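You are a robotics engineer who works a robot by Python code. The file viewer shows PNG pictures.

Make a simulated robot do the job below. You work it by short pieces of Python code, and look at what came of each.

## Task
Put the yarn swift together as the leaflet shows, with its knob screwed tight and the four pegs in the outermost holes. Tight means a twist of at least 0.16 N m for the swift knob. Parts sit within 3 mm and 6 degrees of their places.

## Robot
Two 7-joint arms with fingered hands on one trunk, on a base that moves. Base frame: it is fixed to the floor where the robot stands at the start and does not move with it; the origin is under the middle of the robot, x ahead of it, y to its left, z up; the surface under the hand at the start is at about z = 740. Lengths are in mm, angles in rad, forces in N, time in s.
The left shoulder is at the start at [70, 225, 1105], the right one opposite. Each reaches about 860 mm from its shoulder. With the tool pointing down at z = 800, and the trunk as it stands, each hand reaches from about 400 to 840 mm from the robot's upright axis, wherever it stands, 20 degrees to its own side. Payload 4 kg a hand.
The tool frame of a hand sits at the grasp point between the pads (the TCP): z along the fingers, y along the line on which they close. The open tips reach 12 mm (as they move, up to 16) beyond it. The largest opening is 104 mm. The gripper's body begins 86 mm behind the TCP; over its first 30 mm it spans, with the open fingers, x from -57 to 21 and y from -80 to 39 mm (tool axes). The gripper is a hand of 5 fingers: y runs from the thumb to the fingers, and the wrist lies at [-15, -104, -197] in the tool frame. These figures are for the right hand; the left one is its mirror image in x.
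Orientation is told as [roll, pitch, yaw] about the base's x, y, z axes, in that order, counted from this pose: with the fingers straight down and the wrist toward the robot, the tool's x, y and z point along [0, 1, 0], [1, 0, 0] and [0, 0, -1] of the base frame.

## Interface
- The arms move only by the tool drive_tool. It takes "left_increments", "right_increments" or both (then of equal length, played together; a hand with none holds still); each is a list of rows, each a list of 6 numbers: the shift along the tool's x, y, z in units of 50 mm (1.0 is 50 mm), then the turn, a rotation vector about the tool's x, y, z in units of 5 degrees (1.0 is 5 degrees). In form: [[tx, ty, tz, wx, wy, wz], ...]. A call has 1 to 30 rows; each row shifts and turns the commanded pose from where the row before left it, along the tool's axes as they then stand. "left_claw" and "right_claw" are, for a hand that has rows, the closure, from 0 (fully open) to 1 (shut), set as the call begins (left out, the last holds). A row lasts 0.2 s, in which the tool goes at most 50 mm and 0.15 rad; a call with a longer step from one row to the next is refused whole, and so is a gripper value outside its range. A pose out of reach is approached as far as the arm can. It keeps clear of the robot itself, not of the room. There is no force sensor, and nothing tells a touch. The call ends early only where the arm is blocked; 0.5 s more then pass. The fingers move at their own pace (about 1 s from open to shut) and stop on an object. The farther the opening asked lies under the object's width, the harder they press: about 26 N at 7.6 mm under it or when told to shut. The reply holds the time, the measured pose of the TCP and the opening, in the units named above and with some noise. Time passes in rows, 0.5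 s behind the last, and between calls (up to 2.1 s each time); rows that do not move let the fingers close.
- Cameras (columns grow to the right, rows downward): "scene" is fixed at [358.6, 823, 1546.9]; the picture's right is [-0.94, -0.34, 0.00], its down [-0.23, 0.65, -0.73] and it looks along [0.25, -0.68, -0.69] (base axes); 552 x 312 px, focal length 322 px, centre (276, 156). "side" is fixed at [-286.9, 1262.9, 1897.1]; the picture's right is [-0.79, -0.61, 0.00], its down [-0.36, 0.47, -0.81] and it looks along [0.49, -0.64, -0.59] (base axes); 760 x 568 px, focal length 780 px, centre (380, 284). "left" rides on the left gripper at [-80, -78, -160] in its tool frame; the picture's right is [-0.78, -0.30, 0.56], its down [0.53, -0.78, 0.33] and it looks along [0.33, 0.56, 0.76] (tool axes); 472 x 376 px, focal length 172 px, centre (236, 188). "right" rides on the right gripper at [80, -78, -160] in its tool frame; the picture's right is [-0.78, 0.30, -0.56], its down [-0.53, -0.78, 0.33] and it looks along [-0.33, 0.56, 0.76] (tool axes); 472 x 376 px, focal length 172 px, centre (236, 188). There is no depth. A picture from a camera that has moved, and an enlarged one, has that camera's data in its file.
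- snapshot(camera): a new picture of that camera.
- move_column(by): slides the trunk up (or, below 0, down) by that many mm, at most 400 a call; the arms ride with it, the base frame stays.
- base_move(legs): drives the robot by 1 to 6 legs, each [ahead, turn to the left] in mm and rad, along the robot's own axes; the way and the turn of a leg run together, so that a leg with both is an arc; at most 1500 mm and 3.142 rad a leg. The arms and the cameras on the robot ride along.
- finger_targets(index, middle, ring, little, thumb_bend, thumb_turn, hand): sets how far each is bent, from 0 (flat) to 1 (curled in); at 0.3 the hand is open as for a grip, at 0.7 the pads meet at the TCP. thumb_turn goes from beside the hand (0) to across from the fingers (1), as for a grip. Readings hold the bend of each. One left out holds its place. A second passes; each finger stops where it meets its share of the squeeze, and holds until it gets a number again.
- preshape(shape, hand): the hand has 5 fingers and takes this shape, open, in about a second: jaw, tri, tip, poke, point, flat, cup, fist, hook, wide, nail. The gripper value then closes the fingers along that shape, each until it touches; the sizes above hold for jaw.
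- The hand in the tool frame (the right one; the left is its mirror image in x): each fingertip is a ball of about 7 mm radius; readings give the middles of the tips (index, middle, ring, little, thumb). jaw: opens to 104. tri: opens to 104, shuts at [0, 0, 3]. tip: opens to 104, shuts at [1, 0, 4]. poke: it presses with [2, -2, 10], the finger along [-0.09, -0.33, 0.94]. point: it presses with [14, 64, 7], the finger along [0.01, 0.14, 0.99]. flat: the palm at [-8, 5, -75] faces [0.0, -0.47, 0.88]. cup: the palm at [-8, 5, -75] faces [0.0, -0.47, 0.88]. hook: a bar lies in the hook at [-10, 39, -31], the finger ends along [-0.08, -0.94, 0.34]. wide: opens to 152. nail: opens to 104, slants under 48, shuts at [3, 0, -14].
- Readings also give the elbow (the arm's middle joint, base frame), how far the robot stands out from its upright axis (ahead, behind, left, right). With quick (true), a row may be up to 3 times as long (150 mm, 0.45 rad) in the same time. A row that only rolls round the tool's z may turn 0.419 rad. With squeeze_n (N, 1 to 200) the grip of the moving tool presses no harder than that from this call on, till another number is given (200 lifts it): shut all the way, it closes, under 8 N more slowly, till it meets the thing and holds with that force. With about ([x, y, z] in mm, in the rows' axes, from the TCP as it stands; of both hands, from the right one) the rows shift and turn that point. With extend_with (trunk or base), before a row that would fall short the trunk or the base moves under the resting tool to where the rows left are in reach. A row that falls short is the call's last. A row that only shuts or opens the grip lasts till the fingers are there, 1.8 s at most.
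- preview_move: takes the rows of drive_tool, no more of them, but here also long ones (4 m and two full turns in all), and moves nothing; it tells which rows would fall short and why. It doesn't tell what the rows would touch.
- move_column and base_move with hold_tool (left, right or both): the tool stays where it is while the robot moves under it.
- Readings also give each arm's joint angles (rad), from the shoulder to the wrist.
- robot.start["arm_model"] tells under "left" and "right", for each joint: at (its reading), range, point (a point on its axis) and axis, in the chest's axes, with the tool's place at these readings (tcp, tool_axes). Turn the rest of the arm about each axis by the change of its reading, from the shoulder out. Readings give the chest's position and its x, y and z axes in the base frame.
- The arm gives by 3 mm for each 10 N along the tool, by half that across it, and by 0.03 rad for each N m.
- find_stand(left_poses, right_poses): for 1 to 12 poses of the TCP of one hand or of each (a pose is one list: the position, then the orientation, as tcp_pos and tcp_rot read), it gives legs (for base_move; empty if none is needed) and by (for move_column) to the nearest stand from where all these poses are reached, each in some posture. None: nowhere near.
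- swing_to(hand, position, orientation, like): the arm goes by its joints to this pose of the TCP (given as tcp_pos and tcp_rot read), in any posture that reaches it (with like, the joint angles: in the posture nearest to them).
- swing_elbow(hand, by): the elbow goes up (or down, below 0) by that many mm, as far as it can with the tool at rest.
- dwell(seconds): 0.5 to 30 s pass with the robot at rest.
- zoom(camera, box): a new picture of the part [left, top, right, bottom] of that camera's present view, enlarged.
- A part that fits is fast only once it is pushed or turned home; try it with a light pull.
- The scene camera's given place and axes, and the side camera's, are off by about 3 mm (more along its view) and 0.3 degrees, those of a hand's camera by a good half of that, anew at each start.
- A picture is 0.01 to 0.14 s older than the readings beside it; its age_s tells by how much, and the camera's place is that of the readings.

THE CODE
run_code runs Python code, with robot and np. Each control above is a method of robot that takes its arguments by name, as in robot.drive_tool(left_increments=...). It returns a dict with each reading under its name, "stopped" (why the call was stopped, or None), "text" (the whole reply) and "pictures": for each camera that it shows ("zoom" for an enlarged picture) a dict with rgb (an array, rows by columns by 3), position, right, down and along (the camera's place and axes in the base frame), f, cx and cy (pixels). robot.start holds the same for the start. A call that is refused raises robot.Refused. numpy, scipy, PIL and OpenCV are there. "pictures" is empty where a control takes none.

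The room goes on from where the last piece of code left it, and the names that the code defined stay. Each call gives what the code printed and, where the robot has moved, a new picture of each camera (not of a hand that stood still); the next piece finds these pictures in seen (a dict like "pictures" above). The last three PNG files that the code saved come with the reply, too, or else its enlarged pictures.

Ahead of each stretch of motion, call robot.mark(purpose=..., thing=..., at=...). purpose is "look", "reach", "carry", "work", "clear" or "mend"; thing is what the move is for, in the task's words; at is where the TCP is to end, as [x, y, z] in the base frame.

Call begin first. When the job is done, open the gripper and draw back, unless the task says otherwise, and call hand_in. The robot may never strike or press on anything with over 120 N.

Request:
begin()

```text
The code runs in /workdir/runs/start0.
t: 0.0
left_tcp_pos: [437.9, 320.6, 1025.7]
left_tcp_rot: [0.001, 0.0, 0.0]
left_opening: 103.5
left_shape: jaw
left_bend: [0.3, 0.3, 0.3, 0.3, 0.3, 0.97]
left_fingertips: [[-6.3, 58.7, 3.3], [10.6, 58.7, 3.6], [27.6, 60.1, -0.3], [43.5, 57.2, -19.9], [-0.5, -59.2, 1.8]]
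left_joint angles: [0.771, 0.958, -0.063, 2.262, 1.124, -2.004, 0.649]
left_elbow: [216.2, 494.3, 983.2]
right_tcp_pos: [496.9, -110.6, 1088.0]
right_tcp_rot: [0.001, -0.001, 0.001]
right_opening: 103.1
right_shape: jaw
right_bend: [0.3, 0.3, 0.3, 0.3, 0.3, 0.97]
right_fingertips: [[5.8, 58.2, 2.6], [-11.0, 58.8, 4.2], [-27.6, 59.6, 0.2], [-42.6, 57.2, -19.0], [0.3, -58.3, 2.0]]
right_joint angles: [1.538, 0.531, -0.913, 1.991, 1.108, -2.011, 1.161]
right_elbow: [364.0, -378.3, 1107.2]
trunk travel left (down, up): [-600.0, 340.0]
robot x, y, heading: [2.9, 3.1, -0.0]
stands out: [573.0, 270.0, 576.0, 455.0]
chest position: [-0.1, -0.0, 1103.9]
chest axes: [[1.0, 0.0, -0.0002], [0.0, 1.0, -0.0001], [0.0002, 0.0001, 1.0]]
at 0 s; pictures: scene, right, left, side
```

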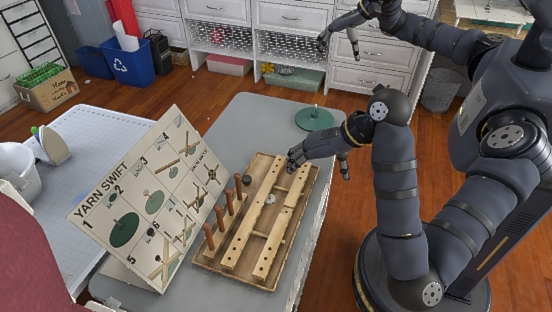

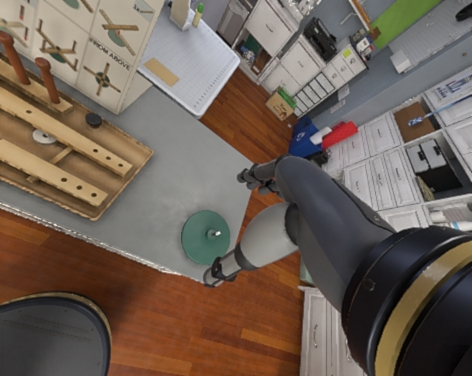

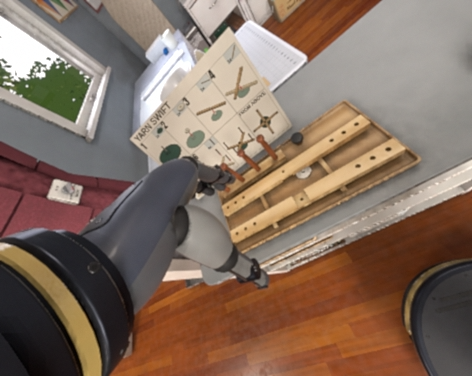

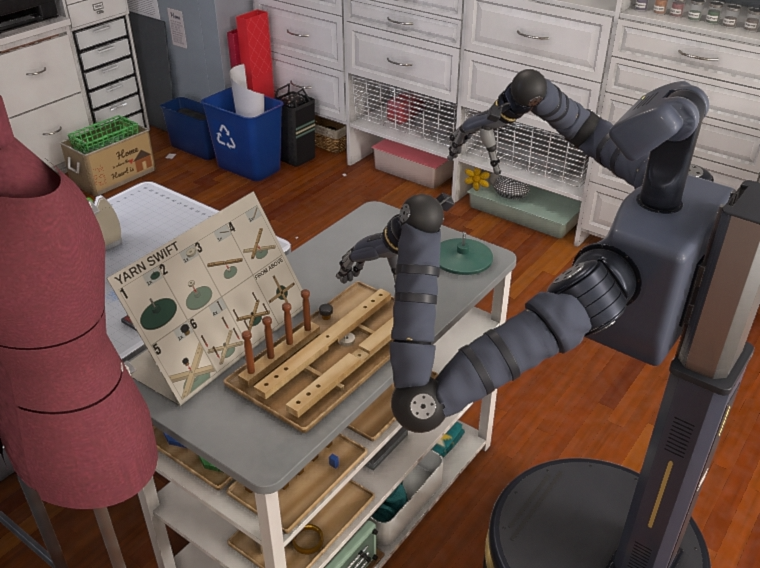

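```python
from PIL import Image
import os
def save(p,name,scale=1):
    im=Image.fromarray(np.asarray(p['rgb']).astype(np.uint8))
    if scale!=1: im=im.resize((int(im.width*scale),int(im.height*scale)),Image.LANCZOS)
    im.save(name)
Z={}
def zoom(cam,box,name=None,scale=1):
    r=robot.zoom(camera=cam,box=box)
    p=r['pictures']['zoom']
    if name:
        Z[name]=p
        save(p,name+'.png',scale)
    return p
p=zoom('scene',[60,95,240,300],'leaf1')
print(p['rgb'].shape,{k:v for k,v in p.items() if k!='rgb'})
p=zoom('side',[100,185,310,410],'leaf2')
print(p['rgb'].shape)
p=zoom('side',[215,270,405,440],'tray')
print(robot.start.keys())
print(robot.start['arm_model'])
```

```text
(312, 552, 3) {'position': array([ 358.6,  823. , 1546.9]), 'right': array([-0.9405, -0.3398,  0.    ]), 'down': array([-0.2337,  0.6469, -0.7259]), 'along': array([ 0.2466, -0.6827, -0.6878]), 'f': 489.7, 'cx': 420.1, 'cy': 92.8, 'age_s': 0.102}
(568, 760, 3)
dict_keys(['stopped', 'text', 't', 'left_tcp_pos', 'left_tcp_rot', 'left_opening', 'left_shape', 'left_bend', 'left_fingertips', 'left_joint angles', 'left_elbow', 'right_tcp_pos', 'right_tcp_rot', 'right_opening', 'right_shape', 'right_bend', 'right_fingertips', 'right_joint angles', 'right_elbow', 'trunk travel left (down, up)', 'robot x, y, heading', 'stands out', 'chest position', 'chest axes', 'pictures', 'arm_model'])
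{'left': {'at': [0.77161, 0.95871, -0.06318, 2.26107, 1.12382, -2.00416, 0.64996], 'range': [[-1.15192, 2.96706], [-0.40143, 2.56563], [-2.56563, 2.56563], [0.03491, 2.51327], [-2.86234, 2.86234], [-2.00713, 2.00713], [-3.00197, 3.00197]], 'point': [[69.8, 154.9, 0.1], [69.8, 224.9, 0.1], [109.5, 305.9, -40.7], [217.1, 494.3, -122.6], [265.0, 452.0, -44.1], [333.3, 336.2, 118.2], [366.4, 336.2, 74.3]], 'axis': [[0.0, -1.0, -0.0001], [0.7167, -0.0001, 0.6974], [-0.4007, -0.8185, 0.4117], [0.5244, -0.5733, -0.6295], [-0.3241, 0.5492, -0.7703], [-0.4833, -0.7961, -0.3643], [-0.6019, 0.0, 0.7985]], 'slides': [False, False, False, False, False, False, False], 'tcp': [437.8, 321.2, -79.0], 'tool_axes': [[0.0001, 1.0, 0.0], [1.0, -0.0001, 0.0002], [0.0002, 0.0, -1.0]]}, 'right': {'at': [1.53694, 0.53128, -0.91333, 1.9909, 1.10916, -2.0101, 1.16012], 'range': [[-1.15192, 2.96706], [-0.40143, 2.56563], [-2.56563, 2.56563], [0.03491, 2.51327], [-2.86234, 2.86234], [-2.00713, 2.00713], [-3.00197, 3.00197]], 'point': [[69.8, -155.1, 0.1], [69.8, -225.1, 0.1], [155.1, -275.3, -2.8], [362.6, -378.6, 2.4], [385.1, -300.0, 62.0], [392.1, -125.1, 179.5], [425.2, -125.1, 135.5]], 'axis': [[0.0, -1.0, -0.0001], [-0.0337, 0.0001, -0.9994], [0.8617, -0.5066, -0.0291], [-0.2828, -0.5269, 0.8015], [0.0334, 0.8297, 0.5572], [0.7323, -0.3997, 0.5514], [0.6014, -0.0002, -0.7989]], 'slides': [False, False, False, False, False, False, False], 'tcp': [496.5, -110.1, -17.8], 'tool_axes': [[0.0005, 1.0, 0.0002], [1.0, -0.0005, -0.0005], [-0.0005, 0.0002, -1.0]]}}
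at 0 s; pictures: leaf1.png, leaf2.png, tray.png
```

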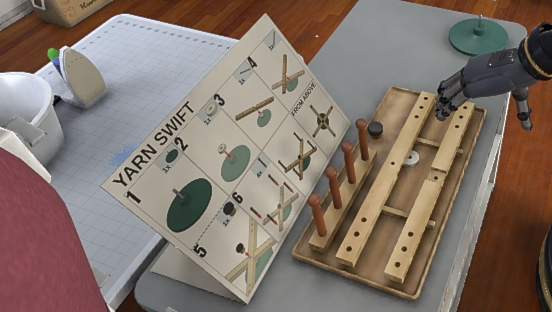

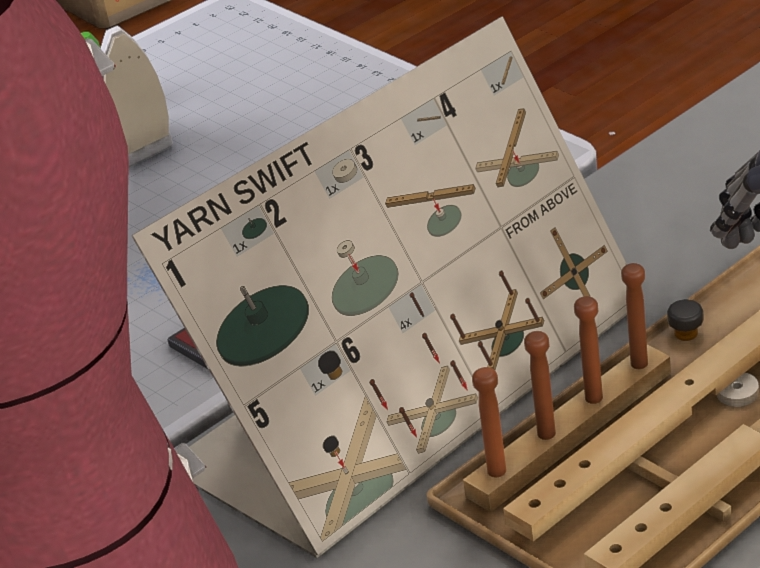

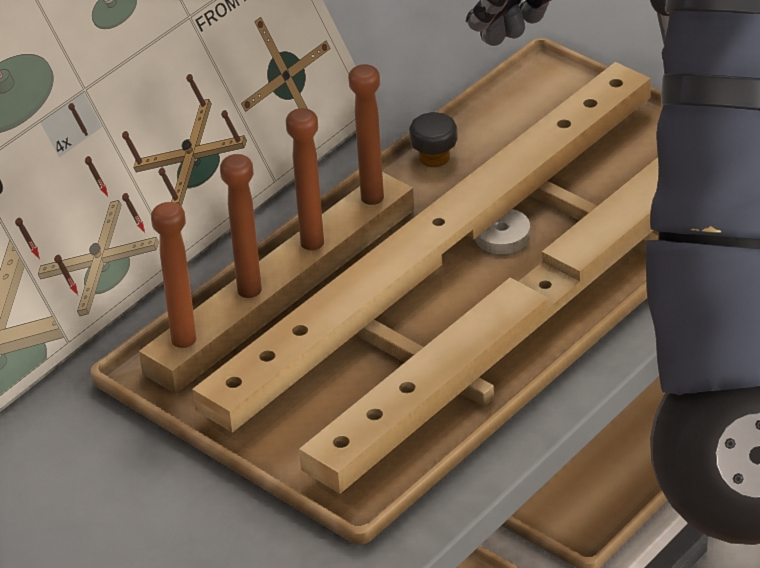

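```python
p=zoom('side',[115,235,225,325],'leafa')
p=zoom('side',[190,195,300,285],'leafb')
p=zoom('side',[150,300,260,400],'leafc')
```

```text
at 0 s; pictures: leafa.png, leafb.png, leafc.png
```

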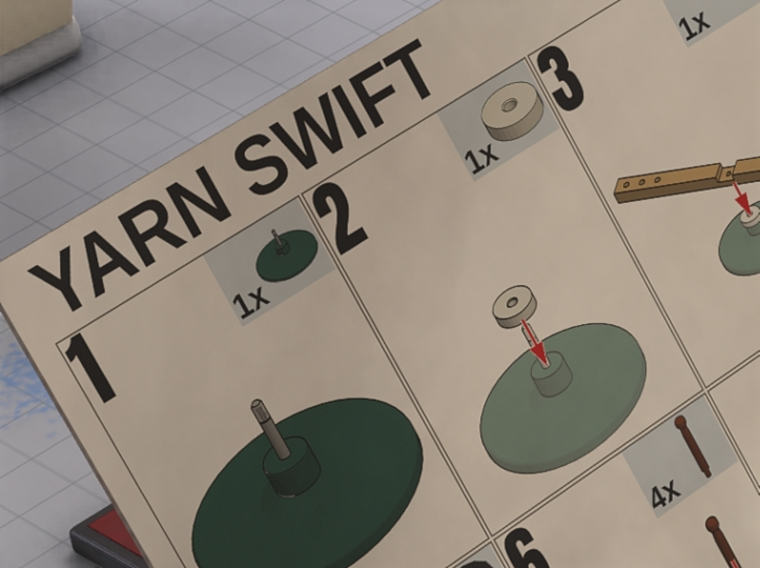

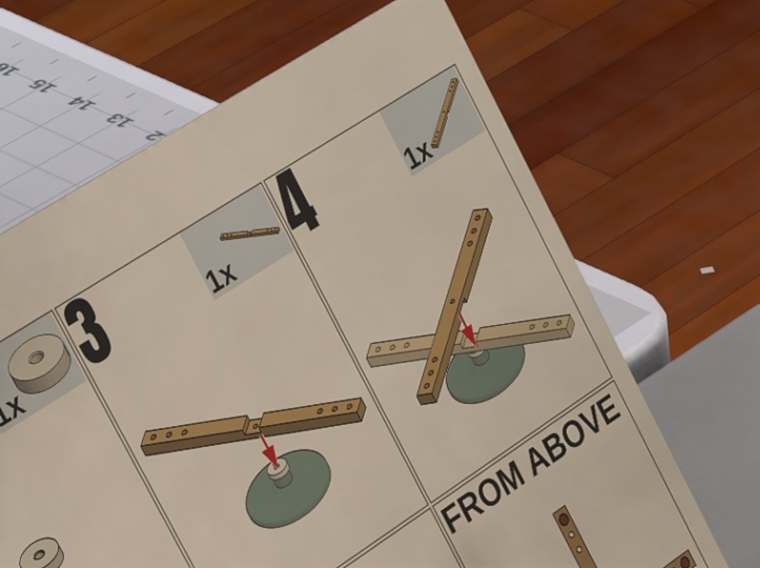

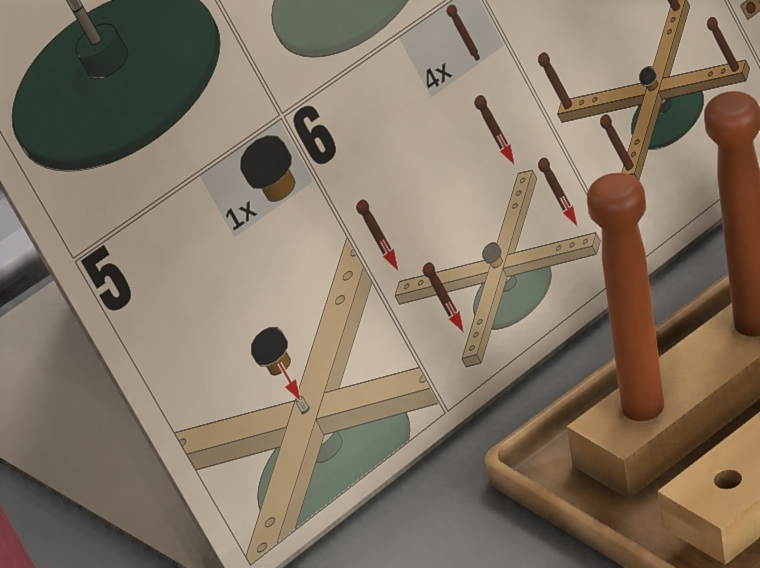

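```python
p=zoom('side',[420,215,520,290],'base_side')
p=zoom('scene',[280,92,350,142],'base_scene')
p=zoom('scene',[180,140,330,300],'tray_scene')
```

```text
at 0 s; pictures: base_side.png, base_scene.png, tray_scene.png
```

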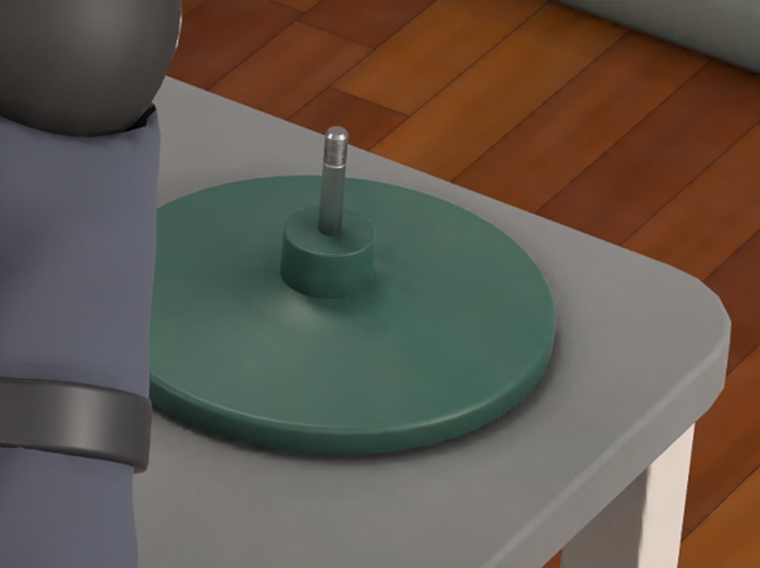

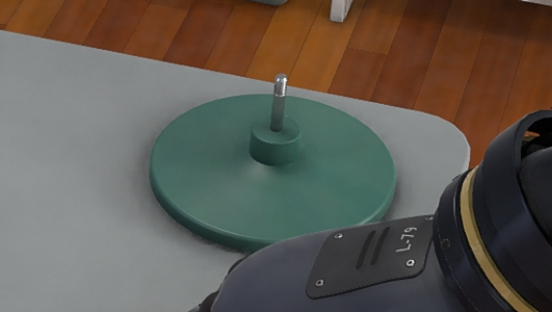

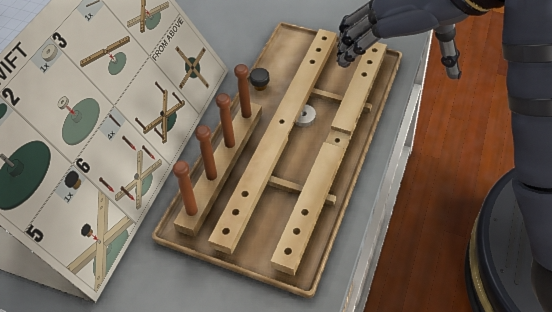

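```python
p=zoom('right',[0,30,160,230],'r_tray')
p=zoom('right',[165,195,255,275],'r_base')
p=zoom('left',[215,90,430,260],'l_tray')
for k in ['r_tray','r_base','l_tray']:
    print({a:v for a,v in Z[k].items() if a!='rgb'})
```

```text
{'position': array([ 418.3,  -29.7, 1245.8]), 'right': array([ 0.2963, -0.7758,  0.5572]), 'down': array([-0.7773, -0.5348, -0.3314]), 'along': array([ 0.555 , -0.3349, -0.7615]), 'f': 323.7, 'cx': 443.7, 'cy': 297.0, 'age_s': 0.019}
{'position': array([ 418.3,  -29.7, 1245.8]), 'right': array([ 0.2963, -0.7758,  0.5572]), 'down': array([-0.7773, -0.5348, -0.3314]), 'along': array([ 0.555 , -0.3349, -0.7615]), 'f': 809.4, 'cx': 358.2, 'cy': -32.9, 'age_s': 0.019}
{'position': array([ 359.5,  240.7, 1185.5]), 'right': array([-0.2955, -0.777 , -0.5558]), 'down': array([-0.7766,  0.5342, -0.3338]), 'along': array([ 0.5563,  0.333 , -0.7613]), 'f': 378.0, 'cx': 46.1, 'cy': 216.5, 'age_s': 0.034}
at 0 s; pictures: r_tray.png, r_base.png, l_tray.png
```

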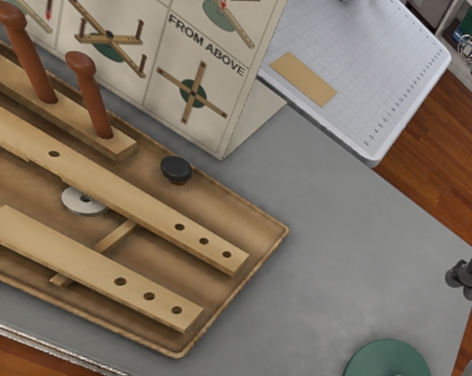

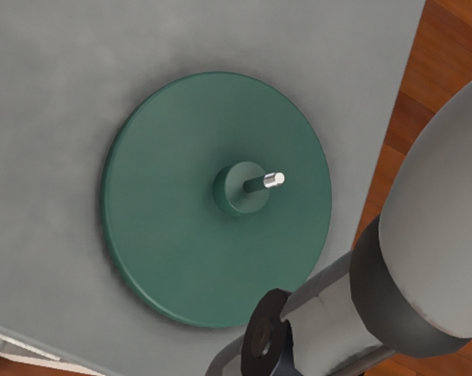

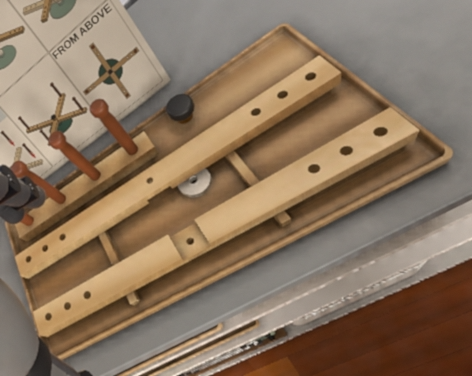

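```python
import cv2
from scipy.spatial.transform import Rotation as Rot
from scipy.optimize import least_squares
np.set_printoptions(precision=2,suppress=True,linewidth=160)
def ray(p,u,v):
    d=np.array(p['along'])+np.array(p['right'])*(u-p['cx'])/p['f']+np.array(p['down'])*(v-p['cy'])/p['f']
    return np.array(p['position'],float),d/np.linalg.norm(d)
def proj(p,X):
    X=np.atleast_2d(X)-np.array(p['position'])
    z=X@np.array(p['along'])
    return np.stack([p['cx']+p['f']*(X@np.array(p['right']))/z,p['cy']+p['f']*(X@np.array(p['down']))/z],-1).squeeze()
def onz(p,u,v,z):
    o,d=ray(p,u,v); return o+d*(z-o[2])/d[2]
def tri(obs):
    A=np.zeros((3,3));b=np.zeros(3);rs=[]
    for p,u,v in obs:
        o,d=ray(p,u,v);M=np.eye(3)-np.outer(d,d);A+=M;b+=M@o;rs.append((o,d))
    X=np.linalg.solve(A,b)
    return X,[float(np.linalg.norm(np.cross(X-o,d))) for o,d in rs]
p=zoom('side',[235,330,361,424],'s1')
p=zoom('side',[290,275,416,369],'s2')
p=zoom('scene',[195,215,287,285],'c1')
```

```text
at 0 s; pictures: s1.png, s2.png, c1.png
```

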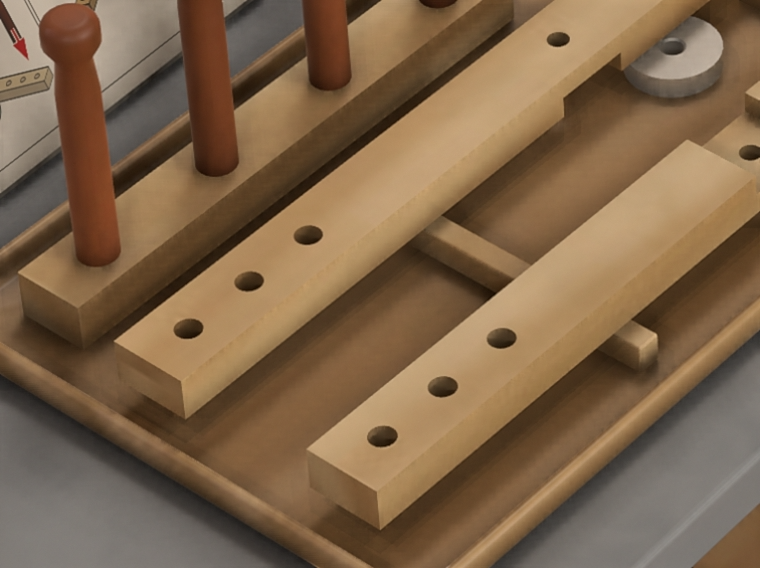

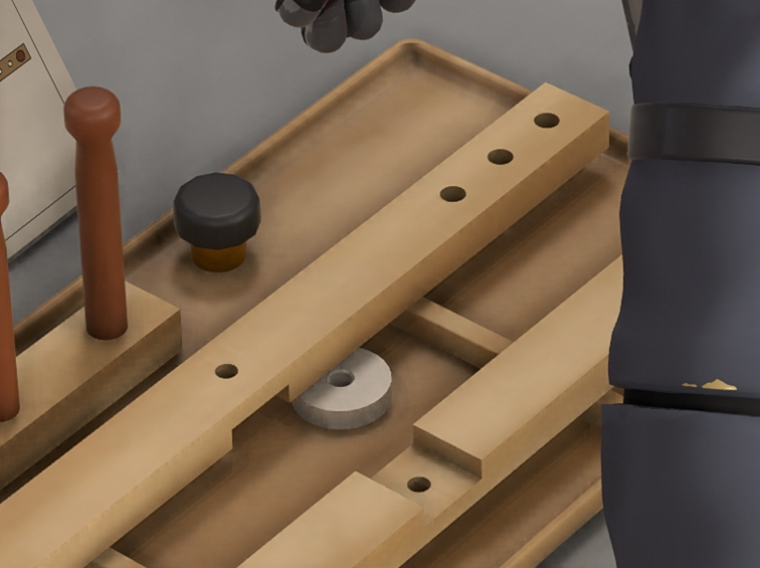

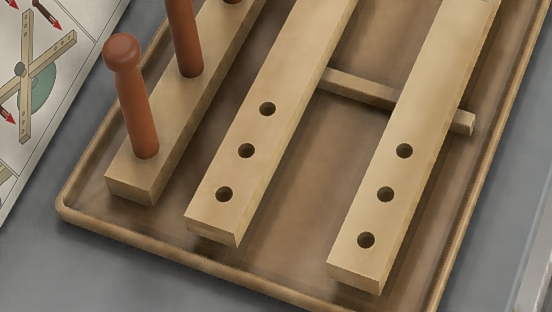

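```python
p=zoom('scene',[220,165,312,217],'c2')
p=zoom('left',[265,120,345,215],'l1')
p=zoom('left',[335,105,420,180],'l2')
```

```text
at 0 s; pictures: c2.png, l1.png, l2.png
```

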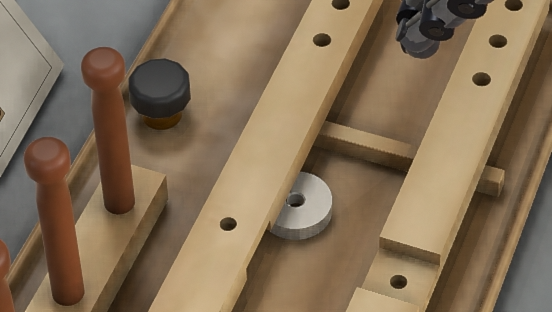

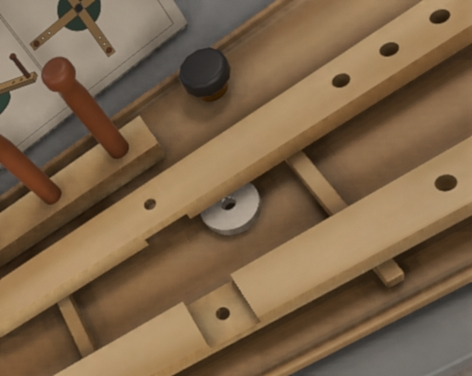

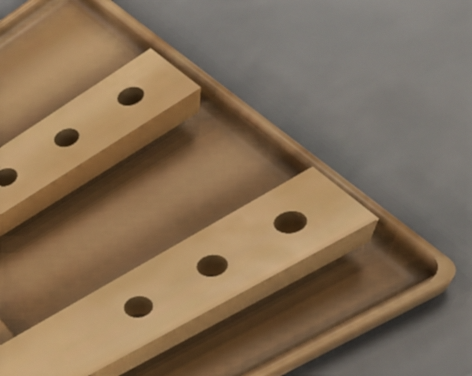

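```python
p=zoom('right',[0,90,110,175],'r1')
p=zoom('right',[45,140,140,215],'r2')
p=zoom('left',[215,150,300,250],'l3')
```

```text
at 0 s; pictures: r1.png, r2.png, l3.png
```

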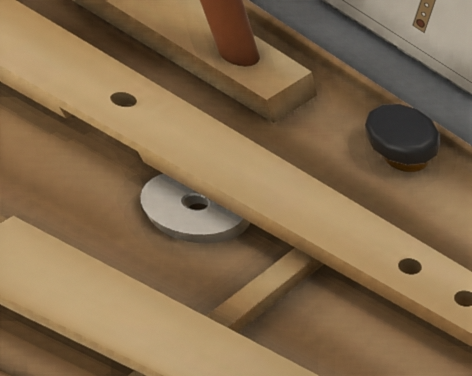

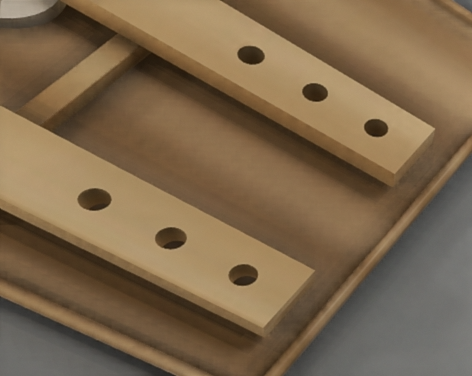

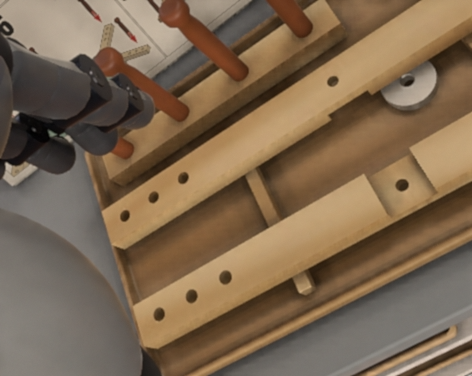

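```python
OBS={
's1':dict(BL3=(188,328),BL2=(248.5,281),BL1=(308,235),BC=(558,39),AL3=(382,436),AL2=(442.5,386.5),AL1=(501.5,338),W=(674,46)),
's2':dict(BR3=(546,120),BR2=(500,156.5),BR1=(453,194),BC=(226,371),AC=(419,484),W=(341,378),K=(217,194)),
'c1':dict(BL3=(224,194),BL2=(246,150),BL1=(267,108.5),AL3=(366,240),AL2=(385.5,194),AL1=(404,150.5)),
'c2':dict(BR1=(322,40),BC=(228,224),AC=(398,282),AR1=(481,79),AR2=(498,41),W=(296,199),K=(160,78)),
'l1':dict(BC=(150,204),BR1=(341,80),BR2=(389,49),BR3=(440,16),AC=(223,313.5),AR1=(446,182.5),W=(229,203.5),K=(204,66)),
'l2':dict(BR3=(130.5,96),BR2=(67,137),AR3=(290,222),AR2=(212,265.5),AR1=(138,306.5)),
'r1':dict(BC=(123.5,99),BR1=(410,266),W=(195,201),K=(402,126)),
'r2':dict(BR1=(251,55),BR2=(315,92),BR3=(376,128),AR1=(95,199),AR2=(171,238),AR3=(243,275)),
'l3':dict(BL3=(125,216),BL2=(154,197),BL1=(183,178),BC=(333,81),AC=(402,185),AL3=(159.5,314),AL2=(191.5,296),AL1=(225,277.5),W=(407,79.5)),
'base_side':dict(PT=(336.5,131),PB=(330,230)),
'base_scene':dict(PT=(281,77),PB=(277,128)),
'r_base':dict(PT=(279,178.5),PB=(249,186)),
}
CAM={'s1':'side','s2':'side','c1':'scene','c2':'scene','l1':'left','l2':'left','l3':'left','r1':'right','r2':'right','base_side':'side','base_scene':'scene','r_base':'right'}
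names=sorted({n for o in OBS.values() for n in o})
P0={}
for n in names:
    X,r=tri([(Z[k],*o[n]) for k,o in OBS.items() if n in o]); P0[n]=X
    print(n,X,np.array(r))
```

```text
AC [526.16 270.89 767.33] [3.93 3.45 1.44 1.3 ]
AL1 [527.87 406.21 776.72] [3.11 3.05 1.62]
AL2 [528.27 436.04 776.43] [3.04 2.92 1.49]
AL3 [528.61 465.98 776.15] [2.94 2.69 1.48]
AR1 [522.86 136.37 781.44] [1.96 1.55 1.55 1.26]
AR2 [522.64 106.54 782.25] [1.4  2.14 0.86]
AR3 [522.7   77.16 778.94] [1.06 1.06]
BC [616.34 273.72 776.11] [2.84 2.97 4.66 1.9  1.57 1.92]
BL1 [616.79 407.99 776.23] [2.96 3.38 1.56]
BL2 [617.06 437.72 775.81] [2.93 3.22 1.6 ]
BL3 [616.71 468.09 776.3 ] [2.74 3.   1.63]
BR1 [614.99 139.   778.31] [4.51 4.09 2.16 0.35 0.32]
BR2 [616.2  108.8  774.59] [2.95 2.02 2.3  1.74]
BR3 [616.12  78.75 774.52] [3.25 2.28 2.13 1.55]
K [687.51 194.28 777.43] [4.44 3.97 3.11 1.35]
PB [ 569.61 -214.44  786.71] [6.14 5.27 1.04]
PT [ 569.57 -213.85  826.4 ] [5.71 4.75 1.61]
W [596.01 232.04 755.69] [2.88 3.34 4.93 2.34 1.52 1.48]
at 0 s; pictures: none, as the robot has not moved
```

```python
def camcorr(p,d,hand=None):
    # d: 3 shift (camera axes), 3 rot (camera axes, rad)
    R=np.stack([p['right'],p['down'],p['along']],1).astype(float)
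    U,_,Vt=np.linalg.svd(R);R=U@Vt
    q=dict(p); q['position']=np.array(p['position'])+R@d[:3]
    R2=R@Rot.from_rotvec(d[3:]).as_matrix()
    q['right'],q['down'],q['along']=R2[:,0],R2[:,1],R2[:,2]
    return q
cams=['scene','side','left','right']
SIG={'scene':[3,3,5,.0052,.0052,.0052],'side':[3,3,5,.0052,.0052,.0052],'left':[1.7,1.7,2.8,.003,.003,.003],'right':[1.7,1.7,2.8,.003,.003,.003]}
def ba(OBS,CAM,extra=None):
    names=sorted({n for o in OBS.values() for n in o})
    x0=np.concatenate([np.zeros(24)]+[P0[n] for n in names])
    def un(x):
        return {c:x[6*i:6*i+6]*SIG[c] for i,c in enumerate(cams)},{n:x[24+3*i:27+3*i] for i,n in enumerate(names)}
    def f(x):
        D,P=un(x); r=list(x[:24])
        for k,o in OBS.items():
            q=camcorr(Z[k],D[CAM[k]])
            for n,uv in o.items():
                s=2.5 if n in('K','PB','PT') else (1.5 if n=='W' else 0.7)
                r+=list((proj(q,P[n])-uv)/s)
        if extra: r+=extra(P)
        return np.array(r)
    s=least_squares(f,x0); D,P=un(s.x)
    return D,P,s
def extra(P):
    r=[]
    top=[n for n in P if n[0] in 'AB' and n!='AC']
    zm=np.mean([P[n][2] for n in top])
    r+=[(P[n][2]-zm)/0.15 for n in top]
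    r+=list((P['PT'][:2]-P['PB'][:2])/0.3)
    return r
D,P,s=ba(OBS,CAM,extra)
print(s.cost,len(s.fun))
for c in cams: print(c,D[c][:3],np.degrees(D[c][3:]))
for n in P: print(n,P[n])
for a in 'AB':
    print([np.linalg.norm(P[a+e+str(i)][:2]-P[a+'C'][:2]).round(2) for e in 'LR' for i in (1,2,3)])
```

```text
6.337579842958059 171
scene [0.53 0.08 4.32] [-0.22 -0.02 -0.02]
side [ 0.03  0.64 -2.02] [0.1  0.15 0.05]
left [-0.71 -0.56  0.03] [-0.01 -0.04 -0.02]
right [-0.13  0.45 -0.13] [-0.06  0.02 -0.06]
AC [525.16 271.22 768.93]
AL1 [526.48 406.07 778.26]
AL2 [526.81 435.93 778.24]
AL3 [527.13 465.86 778.23]
AR1 [523.78 136.66 778.24]
AR2 [523.32 106.82 778.25]
AR3 [522.97  77.05 778.24]
BC [614.39 273.21 778.22]
BL1 [614.75 407.93 778.25]
BL2 [614.95 437.73 778.23]
BL3 [614.93 467.73 778.28]
BR1 [613.89 138.6  778.24]
BR2 [613.9  108.7  778.26]
BR3 [613.83  78.86 778.25]
K [686.   194.27 778.24]
PB [ 569.03 -217.32  783.17]
PT [ 569.05 -217.31  822.89]
W [594.15 231.62 757.56]
[np.float64(134.85), np.float64(164.72), np.float64(194.65), np.float64(134.56), np.float64(164.41), np.float64(194.18)]
[np.float64(134.72), np.float64(164.52), np.float64(194.52), np.float64(134.62), np.float64(164.52), np.float64(194.35)]
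at 0 s; pictures: none, as the robot has not moved
```

```python
C={k:camcorr(Z[k],D[CAM[k]]) for k in CAM}
zt=778.25
def height_at(p,u,v,xy):
    o,d=ray(p,u,v)
    t=((np.array(xy)-o[:2])@d[:2])/(d[:2]@d[:2]); return (o+t*d)[2]
print('A L end corners',onz(C['s1'],308,450,zt),onz(C['s1'],377,488,zt))
a=onz(C['s1'],377,488,zt); print('A bottom',height_at(C['s1'],380,529,a[:2]))
print('B L end corners',onz(C['s1'],115,342,zt),onz(C['s1'],182,378,zt))
a=onz(C['s1'],182,378,zt); print('B bottom',height_at(C['s1'],185,418,a[:2]))
print('B R end',onz(C['s2'],546,83,zt),onz(C['s2'],609,112,zt))
print('A R end',onz(C['l2'],313,166,zt),onz(C['l2'],378,220,zt))
print('A notch',[onz(C['s2'],*uv,zt) for uv in [(414,426),(481,459),(356,472),(422,508)]])
print('A notch',[onz(C['l1'],*uv,zt) for uv in [(231,275),(259,321),(184,303),(209,350)]])
# washer
for k,pts in {'s2':[(292,385),(391,380)],'c2':[(333,200)],'l1':[(260,203),(201,213)],'r1':[(140,197)]}.items():
    print(k,[np.linalg.norm(onz(C[k],*uv,P['W'][2])-P['W']).round(1) for uv in pts])
a=onz(C['s2'],342,411,P['W'][2]);print(a,height_at(C['s2'],343,429,a[:2]))
# knob
print('knob',[onz(C['s2'],*uv,772) for uv in [(174,208),(260,208)]],[onz(C['s2'],*uv,750) for uv in [(192,255),(246,255)]])
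print('pegs')
for nm,o in {'P4top':[('s2',92,99),('c2',103,63),('l1',57,71)],'P4bot':[('s2',107,328),('c2',119,203),('l1',119,149),('r1',241,55)],'P1top':[('s1',70,18),('c1',120,47)],'P1bot':[('s1',98,254),('c1',145,148)]}.items():
    print(nm,tri([(C[k],u,v) for k,u,v in o]))
print('tray corners')
print(tri([(C['s2'],411,43),(C['l_tray'] if 'l_tray' in C else camcorr(Z['l_tray'],D['left']),283,26),(camcorr(Z['r_tray'],D['right']),287,230)]))
print(tri([(camcorr(Z['tray'],D['side']),361,535),(camcorr(Z['tray_scene'],D['scene']),311,293)]))
print(tri([(camcorr(Z['tray'],D['side']),95,371),(camcorr(Z['tray_scene'],D['scene']),154,237)]))
print(tri([(camcorr(Z['l_tray'],D['left']),450,154),(camcorr(Z['r_tray'],D['right']),178,355),(camcorr(Z['tray_scene'],D['scene']),401,53)]))
```

```text
A L end corners [542.35 485.7  778.25] [512.26 484.79 778.25]
A bottom 759.1362166968702
B L end corners [630.09 487.73 778.25] [599.61 486.5  778.25]
B bottom 759.5581108171737
B R end [628.98  59.21 778.25] [597.38  59.41 778.25]
A R end [538.79  56.85 778.25] [506.3   57.92 778.25]
A notch [array([539.78, 255.48, 778.25]), array([509.19, 255.04, 778.25]), array([540.54, 287.95, 778.25]), array([509.59, 288.71, 778.25])]
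A notch [array([540.14, 254.56, 778.25]), array([506.59, 255.59, 778.25]), array([539.84, 287.05, 778.25]), array([505.83, 288.43, 778.25])]
s2 [np.float64(18.9), np.float64(18.7)]
c2 [np.float64(19.2)]
l1 [np.float64(19.7), np.float64(18.5)]
r1 [np.float64(18.8)]
[581.71 246.44 757.56] 748.7481490746477
knob [array([699.33, 205.19, 772.  ]), array([672.81, 184.9 , 772.  ])] [array([693.45, 202.78, 750.  ]), array([676.69, 189.96, 750.  ])]
pegs
P4top (array([674.93, 271.26, 873.  ]), [1.5401664580268517, 0.7902120842709239, 0.9950575582505011])
P4bot (array([675.49, 271.88, 767.37]), [0.301258553196777, 0.10396658579266094, 0.4545556120769587, 0.17747600150200932])
P1top (array([674.36, 452.25, 875.88]), [0.4919110622127261, 0.4919110622127188])
P1bot (array([677.22, 450.62, 765.37]), [0.1662502056585202, 0.16625020565818224])
tray corners
(array([708.78,  47.12, 755.59]), [0.4683555734718124, 0.8440940803173183, 0.43737756186796684])
(array([484.68, 496.64, 751.55]), [0.7436740702804558, 0.7436740702803062])
(array([709.7 , 498.35, 756.34]), [0.2347723697884115, 0.23477236978833968])
(array([482.36,  48.25, 758.04]), [0.4572079950487769, 0.7673048284613364, 0.39455428455006275])
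at 0 s; pictures: none, as the robot has not moved
```

```python
def cc(p,cam): return camcorr(p,D[cam])
def fit_circle_h(obs,z0):
    # obs: list of (pic,u,v) on one horizontal circle
    def f(x):
        return [np.linalg.norm(onz(p,u,v,x[2])[:2]-x[:2])-x[3] for p,u,v in obs]
    s=least_squares(f,[569,-217,z0,50]); return s.x,np.abs(s.fun).max()
bs,bc,br=C['base_side'],C['base_scene'],C['r_base']
print('disc top',fit_circle_h([(bs,300,176),(bs,400,184),(bs,500,230),(bs,553,305),(bs,470,405),(bs,340,432),(bs,200,405),(bc,153,160),(bc,260,94),(bc,395,170),(bc,200,220),(br,215,72),(br,331,195),(br,108,195)],755))
print('hub top',fit_circle_h([(bs,284,230),(bs,376,232),(bs,329,256),(bc,251,128),(bc,301,131),(bc,275,145),(br,225,187),(br,247,162),(br,247,209)],783))
print('pin width',np.linalg.norm(onz(bs,322,190,800)-onz(bs,344.5,191,800)))
print('thread start z',height_at(bs,335,168,[569-2.5,-217+3]),'top',height_at(bs,336.5,127,[569+1,-217-1]))
S0={k:cc(robot.start['pictures'][k],k) for k in cams}
print('disc bottom',height_at(bs,340,454,onz(bs,340,432,755)[:2]))
for z in (742,):
  print('table',[onz(S0['side'],*uv,z).round() for uv in [(272,489),(514,255),(378,201),(330,440),(500,272),(165,425)]])
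  print('table scene',[onz(S0['scene'],*uv,z).round() for uv in [(340,115),(243,92),(325,190),(290,305),(92,290)]])
print('rails',onz(C['s1'],645,335,758),onz(C['c2'],495,172,758),onz(C['l1'],395,272,758),onz(C['l1'],297,155,758))
print('block',onz(C['s1'],20,274,767),onz(C['s1'],80,307,767),onz(C['s2'],180,312,767))
lf=cc(Z['leaf1'],'scene');lg=cc(Z['leaf2'],'side')
print('leaflet',tri([(lf,100,186),(lg,134,236)]),tri([(lf,266,14),(lg,503,16)]),tri([(lf,246,303),(lg,318,556)]))
t=cc(Z['tray'],'side');u=cc(Z['tray_scene'],'scene')
for a,b in [((168,218),(180,168)),((237,169),(203,132)),((302,123),(223,100)),((364,79),(241,71))]:
    print('peg head',tri([(t,*a),(u,*b)]))
print('peg dims',[np.linalg.norm(onz(C['s2'],*a,z)-onz(C['s2'],*b,z)).round(1) for a,b,z in [((64,117),(121,113),868),((76,148),(111,146),855),((77,200),(119,198),830),((86,322),(127,320),770)]])
```

```text
disc top (array([ 568.6 , -217.38,  754.77,   78.53]), np.float64(1.8451332753231213))
hub top (array([ 569.3 , -217.13,  782.18,   15.33]), np.float64(1.8951651581632394))
pin width 7.653670687224835
thread start z 810.7668724044063 top 823.9075766571227
disc bottom 746.0050698278203
table [array([440., 637., 742.]), array([ 469., -314.,  742.]), array([ 927., -320.,  742.]), array([433., 480., 742.]), array([ 459., -223.,  742.]), array([723., 651., 742.])]
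table scene [array([ 478., -293.,  742.]), array([ 930., -316.,  742.]), array([441., 127., 742.]), array([434., 512., 742.]), array([914., 646., 742.])]
rails [502.43 358.98 758.  ] [502.22 179.3  758.  ] [500.73 180.87 758.  ] [597.41 181.22 758.  ]
block [690.18 475.62 767.  ] [661.44 474.79 767.  ] [659.86 247.53 767.  ]
leaflet (array([ 887.93,  602.62, 1006.09]), [0.9861342855543817, 0.9861342855543803]) (array([ 900.07,  186.98, 1008.98]), [1.2965919077616928, 1.2965919077617052]) (array([743.7 , 594.33, 740.11]), [0.7277651709480004, 0.7277651709478308])
peg head (array([679.3 , 448.45, 864.94]), [0.012801405259939645, 0.01280140526004174])
peg head (array([677.18, 389.19, 867.06]), [0.3149744513236106, 0.31497445132346835])
peg head (array([676.13, 330.47, 867.99]), [0.21262833127628364, 0.2126283312760379])
peg head (array([675.45, 271.78, 868.51]), [0.11114338940228467, 0.11114338940238146])
peg dims [np.float64(20.7), np.float64(12.8), np.float64(15.5), np.float64(15.4)]
at 0 s; pictures: none, as the robot has not moved
```

```python
AM=robot.start['arm_model']
R0=np.array([[0,1,0],[1,0,0],[0,0,-1]],float)  # columns = tool axes in base
def Rrpy(rpy): return Rot.from_euler('xyz',rpy).as_matrix()@R0
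def rpyR(R): return Rot.from_matrix(R@R0.T).as_euler('xyz')
def T_(pos,rpy=(0,0,0)):
    T=np.eye(4);T[:3,:3]=Rrpy(rpy);T[:3,3]=pos;return T
def Ty(pos,yaw_deg,pitch_deg=0,roll_deg=0): return T_(pos,np.radians([roll_deg,pitch_deg,yaw_deg]))
def rodr(a,t):
    K=np.array([[0,-a[2],a[1]],[a[2],0,-a[0]],[-a[1],a[0],0]]);return np.eye(3)+np.sin(t)*K+(1-np.cos(t))*K@K
def fk(h,q,chest=None,full=False):
    m=AM[h];R=np.eye(3);t=np.zeros(3);pts=[];axs=[]
    for i in range(7):
        a=np.array(m['axis'][i]);a=a/np.linalg.norm(a);p=np.array(m['point'][i])
        pts.append(R@p+t);axs.append(R@a)
        Ri=rodr(a,q[i]-m['at'][i]);t=t+R@(p-Ri@p);R=R@Ri
    T=np.eye(4);T[:3,:3]=R@np.array(m['tool_axes']).T;T[:3,3]=R@np.array(m['tcp'])+t
    pts=np.array(pts);axs=np.array(axs)
    if chest is not None:
        T=chest@T;pts=pts@chest[:3,:3].T+chest[:3,3];axs=axs@chest[:3,:3].T
    return (T,pts,axs) if full else T
def chestT(x=0,y=0,hd=0,z=1104):
    T=np.eye(4);T[:3,:3]=Rot.from_euler('z',hd,degrees=True).as_matrix();T[:3,3]=[x,y,z];return T
def ik(h,T,chest,q0,it=120,mar=0.05):
    rg=np.array(AM[h]['range']);q=np.array(q0,float);mid=rg.mean(1);hw=(rg[:,1]-rg[:,0])/2
    for k in range(it):
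        F,pts,axs=fk(h,q,chest,True)
        e=np.r_[(T[:3,3]-F[:3,3])/300,Rot.from_matrix(T[:3,:3]@F[:3,:3].T).as_rotvec()]
        J=np.vstack([np.cross(axs,F[:3,3]-pts).T/300,axs.T])
        Jp=J.T@np.linalg.inv(J@J.T+1e-3*np.eye(6))
        u=(q-mid)/hw; g=-0.15*u**5*(k<it-25)
        dq=Jp@e+(np.eye(7)-np.linalg.pinv(J)@J)@g
        n=np.abs(dq).max()
        if n>0.25:dq*=0.25/n
        q=np.clip(q+dq,rg[:,0]+mar,rg[:,1]-mar)
        if n<2e-4:break
    F,pts,axs=fk(h,q,chest,True)
    err=np.linalg.norm(T[:3,3]-F[:3,3])+300*np.linalg.norm(Rot.from_matrix(T[:3,:3]@F[:3,:3].T).as_rotvec())
    return q,err,pts[3],np.min(np.minimum(q-rg[:,0],rg[:,1]-q))
qL=np.array(robot.start['left_joint angles']);qR=np.array(robot.start['right_joint angles'])
print(fk('left',qL,chestT()))
for ch in [(0,0,0,1104),(90,0,0,1104),(110,0,0,1154)]:
    print('chest',ch)
    for h,nm,T in [('right','pickB',Ty([614,228,775],0)),('left','washer',Ty([594,232,758],0)),('left','pickA',Ty([525,310,775],0)),
               ('left','pin',Ty([569,-217,800],-45)),('left','pin high',Ty([569,-217,860],-45)),('right','placeB',Ty([600,-249,810],45)),('left','knob',Ty([686,194,775],0)),('left','peg1',Ty([676,451,850],0)),
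               ('left','h1',Ty([707,-355,880],-45)),('left','h2',Ty([707,-79,880],-25)),('left','h3',Ty([431,-355,880],-60)),('left','h4',Ty([431,-79,880],-45))]:
        q,e,el,m=ik(h,T,chestT(*ch),qL if h=='left' else qR)
        print(' ',h,nm,q,round(e,1),el.round(),round(m,2))
```

```text
[[   0.      1.      0.    437.67]
 [   1.     -0.      0.    320.84]
 [   0.      0.     -1.   1024.8 ]
 [   0.      0.      0.      1.  ]]
chest (0, 0, 0, 1104)
  right pickB [ 1.26 -0.35 -1.51  0.55  0.64 -1.17  1.23] 154.3 [ 358.  -93. 1012.] 0.05
  left washer [ 0.68  0.71 -0.78  1.73  0.54 -1.25  0.72] 0.0 [243. 430. 911.] 0.76
  left pickA [ 0.41  0.98 -0.54  1.97  0.66 -1.21  0.68] 0.0 [162. 493. 935.] 0.54
  left pin [ 1.22 -0.17 -1.4   1.05  0.88 -1.01  0.48] 0.0 [373. 149. 998.] 0.23
  left pin high [ 1.36 -0.16 -1.41  1.11  0.99 -1.07  0.52] 0.0 [ 386.  153. 1039.] 0.24
  right placeB [ 0.97  0.89 -0.98  1.53  1.39 -1.03 -0.31] 0.0 [ 259. -471.  989.] 0.98
  left knob [ 0.92  0.48 -0.86  1.33  0.56 -1.2   0.62] 0.0 [316. 365. 933.] 0.81
  left peg1 [ 0.94  0.82 -0.55  1.15  0.94 -1.18  0.03] 0.0 [268. 458. 980.] 0.82
  left h1 [ 1.42 -0.29 -1.32  0.33  1.06 -0.9   0.2 ] 361.3 [ 378.  112. 1061.] 0.11
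  left h2 [ 1.38 -0.04 -1.24  0.83  0.95 -1.09  0.43] 0.0 [ 394.  192. 1049.] 0.36
  left h3 [ 1.46 -0.35 -1.54  1.04  1.12 -1.02  0.56] 123.6 [ 371.   92. 1072.] 0.05
  left h4 [ 1.37  0.33 -1.46  2.03  0.91 -1.29  0.94] 0.0 [ 382.  314. 1043.] 0.48
chest (90, 0, 0, 1104)
  right pickB [ 1.18 -0.35 -1.54  1.04  0.53 -1.44  1.46] 12.3 [441. -93. 991.] 0.05
  left washer [ 0.48  0.87 -0.74  2.07  0.48 -1.32  0.88] 0.0 [276. 469. 914.] 0.45
  left pickA [ 0.    1.13 -0.29  2.26  0.6  -1.18  0.81] 0.0 [180. 521. 958.] 0.25
  left pin [ 1.17 -0.09 -1.45  1.43  0.72 -1.17  0.77] 0.0 [461. 174. 978.] 0.31
  left pin high [ 1.35 -0.09 -1.48  1.48  0.88 -1.2   0.83] 0.0 [ 479.  176. 1034.] 0.31
  right placeB [ 0.84  1.12 -0.97  1.9   1.34 -0.95 -0.12] 0.0 [ 285. -515. 1006.] 0.61
  left knob [ 0.79  0.68 -0.91  1.75  0.54 -1.31  0.83] 0.0 [358. 420. 925.] 0.7
  left peg1 [ 0.63  1.08 -0.45  1.57  1.03 -1.17  0.22] 0.0 [271. 512. 984.] 0.84
  left h1 [ 1.55 -0.35 -1.23  0.08  1.24 -0.88 -0.06] 405.5 [ 463.   94. 1105.] 0.05
  left h2 [ 1.35  0.15 -1.33  1.37  0.87 -1.24  0.78] 0.0 [ 482.  255. 1036.] 0.55
  left h3 [ 1.44 -0.35 -1.56  1.32  0.98 -1.15  0.85] 124.4 [ 460.   92. 1066.] 0.05
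  left h4 [ 1.5   0.27 -1.61  2.28  0.86 -1.37  1.29] 0.0 [ 482.  294. 1079.] 0.23
chest (110, 0, 0, 1154)
  right pickB [ 1.02 -0.35 -1.51  1.02  0.36 -1.42  1.46] 15.8 [439. -93. 997.] 0.05
  left washer [ 0.26  0.79 -0.62  2.04  0.34 -1.25  0.81] 0.0 [257. 450. 925.] 0.47
  left pickA [-0.21  0.96 -0.18  2.23  0.46 -1.13  0.7 ] 0.0 [160. 494. 963.] 0.28
  left pin [ 1.01 -0.09 -1.44  1.44  0.56 -1.16  0.75] 0.0 [457. 174. 981.] 0.31
  left pin high [ 1.19 -0.09 -1.48  1.51  0.72 -1.21  0.84] 0.0 [ 484.  177. 1035.] 0.32
  right placeB [ 0.71  1.14 -0.99  1.92  1.26 -0.83 -0.12] 0.0 [ 289. -517. 1044.] 0.6
  left knob [ 0.6   0.63 -0.8   1.75  0.41 -1.26  0.79] 0.0 [346. 408. 935.] 0.75
  left peg1 [ 0.41  1.04 -0.3   1.61  0.96 -1.11  0.21] 0.0 [ 267.  507. 1004.] 0.9
  left h1 [ 1.4  -0.35 -1.57  0.49  1.18 -0.89  0.39] 260.3 [ 478.   92. 1102.] 0.05
  left h2 [ 1.21  0.16 -1.31  1.43  0.73 -1.24  0.81] 0.0 [ 489.  259. 1043.] 0.56
  left h3 [ 1.21 -0.35 -1.56  1.34  0.76 -1.21  0.83] 130.4 [ 464.   92. 1048.] 0.05
  left h4 [ 1.26  0.26 -1.63  2.3   0.64 -1.46  1.25] 0.0 [ 488.  291. 1053.] 0.21
at 0 s; pictures: none, as the robot has not moved
```

```python
import time
def ev(ch,lst,verbose=False):
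    out=[]
    for h,nm,T in lst:
        q,e,el,m=ik(h,T,chestT(*ch),np.array([0.8,0.6,-0.9,1.7,0.7,-1.2,0.6]),it=70)
        out.append(-1 if e>1 else round(min(m,q[3]-0.4),2))
        if verbose: print(' ',h,nm,q,round(e,1),el.round(),round(m,2))
    return out
S1=[('right','pickB',Ty([614,228,775],0)),('right','liftB',Ty([600,200,900],0)),('left','washer',Ty([594,232,758],0)),('left','pickA',Ty([525,310,775],0)),('left','pin',Ty([569,-217,800],-40))]
t0=time.time()
for ch in [(60,0,10,1104),(90,5,8,1104),(90,10,15,1104),(110,10,10,1104),(60,10,20,1104),(0,0,25,1104)]:
    print(ch,ev(ch,S1))
S2=[('left','pickA',Ty([525,310,775],0)),('left','pin',Ty([569,-217,800],-45)),('right','placeB',Ty([600,-249,810],45)),('left','knob',Ty([686,194,775],0)),('left','peg1',Ty([676,451,850],0)),
               ('left','h1',Ty([707,-355,890],-50)),('left','h2',Ty([707,-79,890],-35)),('left','h3',Ty([431,-355,890],-65)),('left','h4',Ty([431,-79,890],-60))]
for ch in [(90,10,-20,1104),(90,10,-25,1104),(90,10,-30,1104),(90,10,-25,1180),(110,10,-25,1150),(60,10,-30,1150),(110,-30,-20,1150),(110,10,-35,1150)]:
    print(ch,ev(ch,S2))
print(time.time()-t0)
```

```text
(60, 0, 10, 1104) [np.float64(0.25), np.float64(0.36), np.float64(0.7), np.float64(0.47), np.float64(0.05)]
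(90, 5, 8, 1104) [np.float64(0.23), np.float64(0.34), np.float64(0.56), np.float64(0.34), np.float64(0.11)]
(90, 10, 15, 1104) [np.float64(0.34), np.float64(0.31), np.float64(0.66), np.float64(0.42), -1]
(110, 10, 10, 1104) [np.float64(0.29), np.float64(0.33), np.float64(0.51), np.float64(0.29), np.float64(0.06)]
(60, 10, 20, 1104) [np.float64(0.35), np.float64(0.3), np.float64(0.77), np.float64(0.6), -1]
(0, 0, 25, 1104) [np.float64(0.45), np.float64(0.31), np.float64(0.56), np.float64(0.84), -1]
(90, 10, -20, 1104) [np.float64(0.09), np.float64(0.64), np.float64(0.88), np.float64(0.49), np.float64(0.59), np.float64(0.18), np.float64(0.66), np.float64(0.28), -1]
(90, 10, -25, 1104) [np.float64(0.07), np.float64(0.61), np.float64(0.84), np.float64(0.43), np.float64(0.33), np.float64(0.35), np.float64(0.65), np.float64(0.38), -1]
(90, 10, -30, 1104) [np.float64(0.07), np.float64(0.59), np.float64(0.71), np.float64(0.39), np.float64(0.34), np.float64(0.51), np.float64(0.62), np.float64(0.49), -1]
(90, 10, -25, 1180) [np.float64(0.23), np.float64(0.73), np.float64(0.8), np.float64(0.57), np.float64(0.62), np.float64(0.33), np.float64(0.74), np.float64(0.38), -1]
(110, 10, -25, 1150) [np.float64(0.12), np.float64(0.64), np.float64(0.87), np.float64(0.44), np.float64(0.51), np.float64(0.37), np.float64(0.65), np.float64(0.36), -1]
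(60, 10, -30, 1150) [np.float64(0.22), np.float64(0.71), np.float64(0.6), np.float64(0.57), np.float64(0.51), np.float64(0.38), np.float64(0.74), np.float64(0.52), -1]
(110, -30, -20, 1150) [np.float64(0.21), np.float64(0.65), np.float64(0.87), np.float64(0.5), np.float64(0.48), np.float64(0.37), np.float64(0.66), np.float64(0.37), -1]
(110, 10, -35, 1150) [np.float64(0.13), np.float64(0.54), np.float64(0.62), np.float64(0.37), np.float64(0.39), np.float64(0.65), np.float64(0.5), np.float64(0.56), -1]
6.141497611999512
at 0 s; pictures: none, as the robot has not moved
```

```python
PIN=np.array([569.0,-217.3])
qn=np.array([0.8,0.6,-0.9,1.7,0.7,-1.2,0.6])
def marg(h,T,ch,q0=qn):
    q,e,el,m=ik(h,T,chestT(*ch),q0,it=60)
    return (-1 if e>1 else round(float(min(m,q[3]-0.4)),2)),q
for ch in [(60,8,-27,1104),(60,8,-27,1200),(60,8,-30,1260)]:
    print(ch)
    row=[]
    for a in range(0,360,30):
        xy=PIN+195*np.array([np.cos(np.radians(a)),np.sin(np.radians(a))])
        best=max((marg('left',Ty([*xy,915],y),ch)[0],y) for y in (-90,-60,-30,0))
        row.append((a,best))
    print(row)
    for h in ('left','right'):
        print(h,[(y,marg(h,Ty([*PIN,835],y),ch)[0]) for y in range(-170,150,20)])
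    print([marg('left',T,ch)[0] for T in (Ty([525,310,775],0),Ty([525,310,880],0),Ty([676,451,900],0),Ty([686,194,775],-10))])
```

```text
(60, 8, -27, 1104)
[(0, (0.68, -30)), (30, (0.76, -60)), (60, (0.69, -90)), (90, (0.48, -90)), (120, (0.18, -90)), (150, (0.19, 0)), (180, (0.35, -30)), (210, (0.58, -90)), (240, (0.42, -90)), (270, (0.32, -60)), (300, (0.3, -60)), (330, (0.39, -30))]
left [(-170, 0.27), (-150, 0.45), (-130, 0.62), (-110, 0.77), (-90, 0.84), (-70, 0.76), (-50, 0.64), (-30, 0.44), (-10, 0.23), (10, 0.08), (30, 0.05), (50, -1), (70, -1), (90, -1), (110, -1), (130, -1)]
right [(-170, -1), (-150, -1), (-130, -1), (-110, -1), (-90, -1), (-70, 0.05), (-50, 0.16), (-30, 0.36), (-10, 0.56), (10, 0.73), (30, 0.76), (50, 0.74), (70, 0.67), (90, 0.53), (110, 0.34), (130, 0.01)]
[0.14, -1, 0.5, 0.54]
(60, 8, -27, 1200)
[(0, (0.68, -30)), (30, (0.91, -60)), (60, (0.83, -90)), (90, (0.52, -90)), (120, (0.22, -90)), (150, (0.16, -90)), (180, (0.38, -90)), (210, (0.58, -90)), (240, (0.42, -90)), (270, (0.3, -60)), (300, (0.22, -30)), (330, (0.33, -30))]
left [(-170, 0.25), (-150, 0.52), (-130, 0.71), (-110, 0.82), (-90, 0.87), (-70, 0.87), (-50, 0.79), (-30, 0.58), (-10, 0.35), (10, 0.15), (30, -1), (50, -1), (70, -1), (90, -1), (110, -1), (130, -1)]
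right [(-170, -1), (-150, -1), (-130, -1), (-110, -1), (-90, -1), (-70, 0.11), (-50, 0.28), (-30, 0.48), (-10, 0.65), (10, 0.71), (30, 0.73), (50, 0.7), (70, 0.62), (90, 0.48), (110, 0.13), (130, -1)]
[0.35, 0.13, 0.5, 0.72]
(60, 8, -30, 1260)
[(0, (0.68, -30)), (30, (0.95, -60)), (60, (0.96, -90)), (90, (0.55, -90)), (120, (0.27, -90)), (150, (0.21, -90)), (180, (0.41, -90)), (210, (0.63, -90)), (240, (0.47, -90)), (270, (0.36, -60)), (300, (0.25, -30)), (330, (0.33, -30))]
left [(-170, 0.15), (-150, 0.45), (-130, 0.69), (-110, 0.85), (-90, 0.91), (-70, 0.91), (-50, 0.86), (-30, 0.69), (-10, 0.46), (10, 0.27), (30, 0.12), (50, -1), (70, -1), (90, -1), (110, -1), (130, -1)]
right [(-170, -1), (-150, -1), (-130, -1), (-110, -1), (-90, 0.1), (-70, 0.23), (-50, 0.36), (-30, 0.47), (-10, 0.56), (10, 0.62), (30, 0.63), (50, 0.59), (70, 0.48), (90, 0.14), (110, -1), (130, -1)]
[0.51, 0.24, 0.69, 0.84]
at 0 s; pictures: none, as the robot has not moved
```

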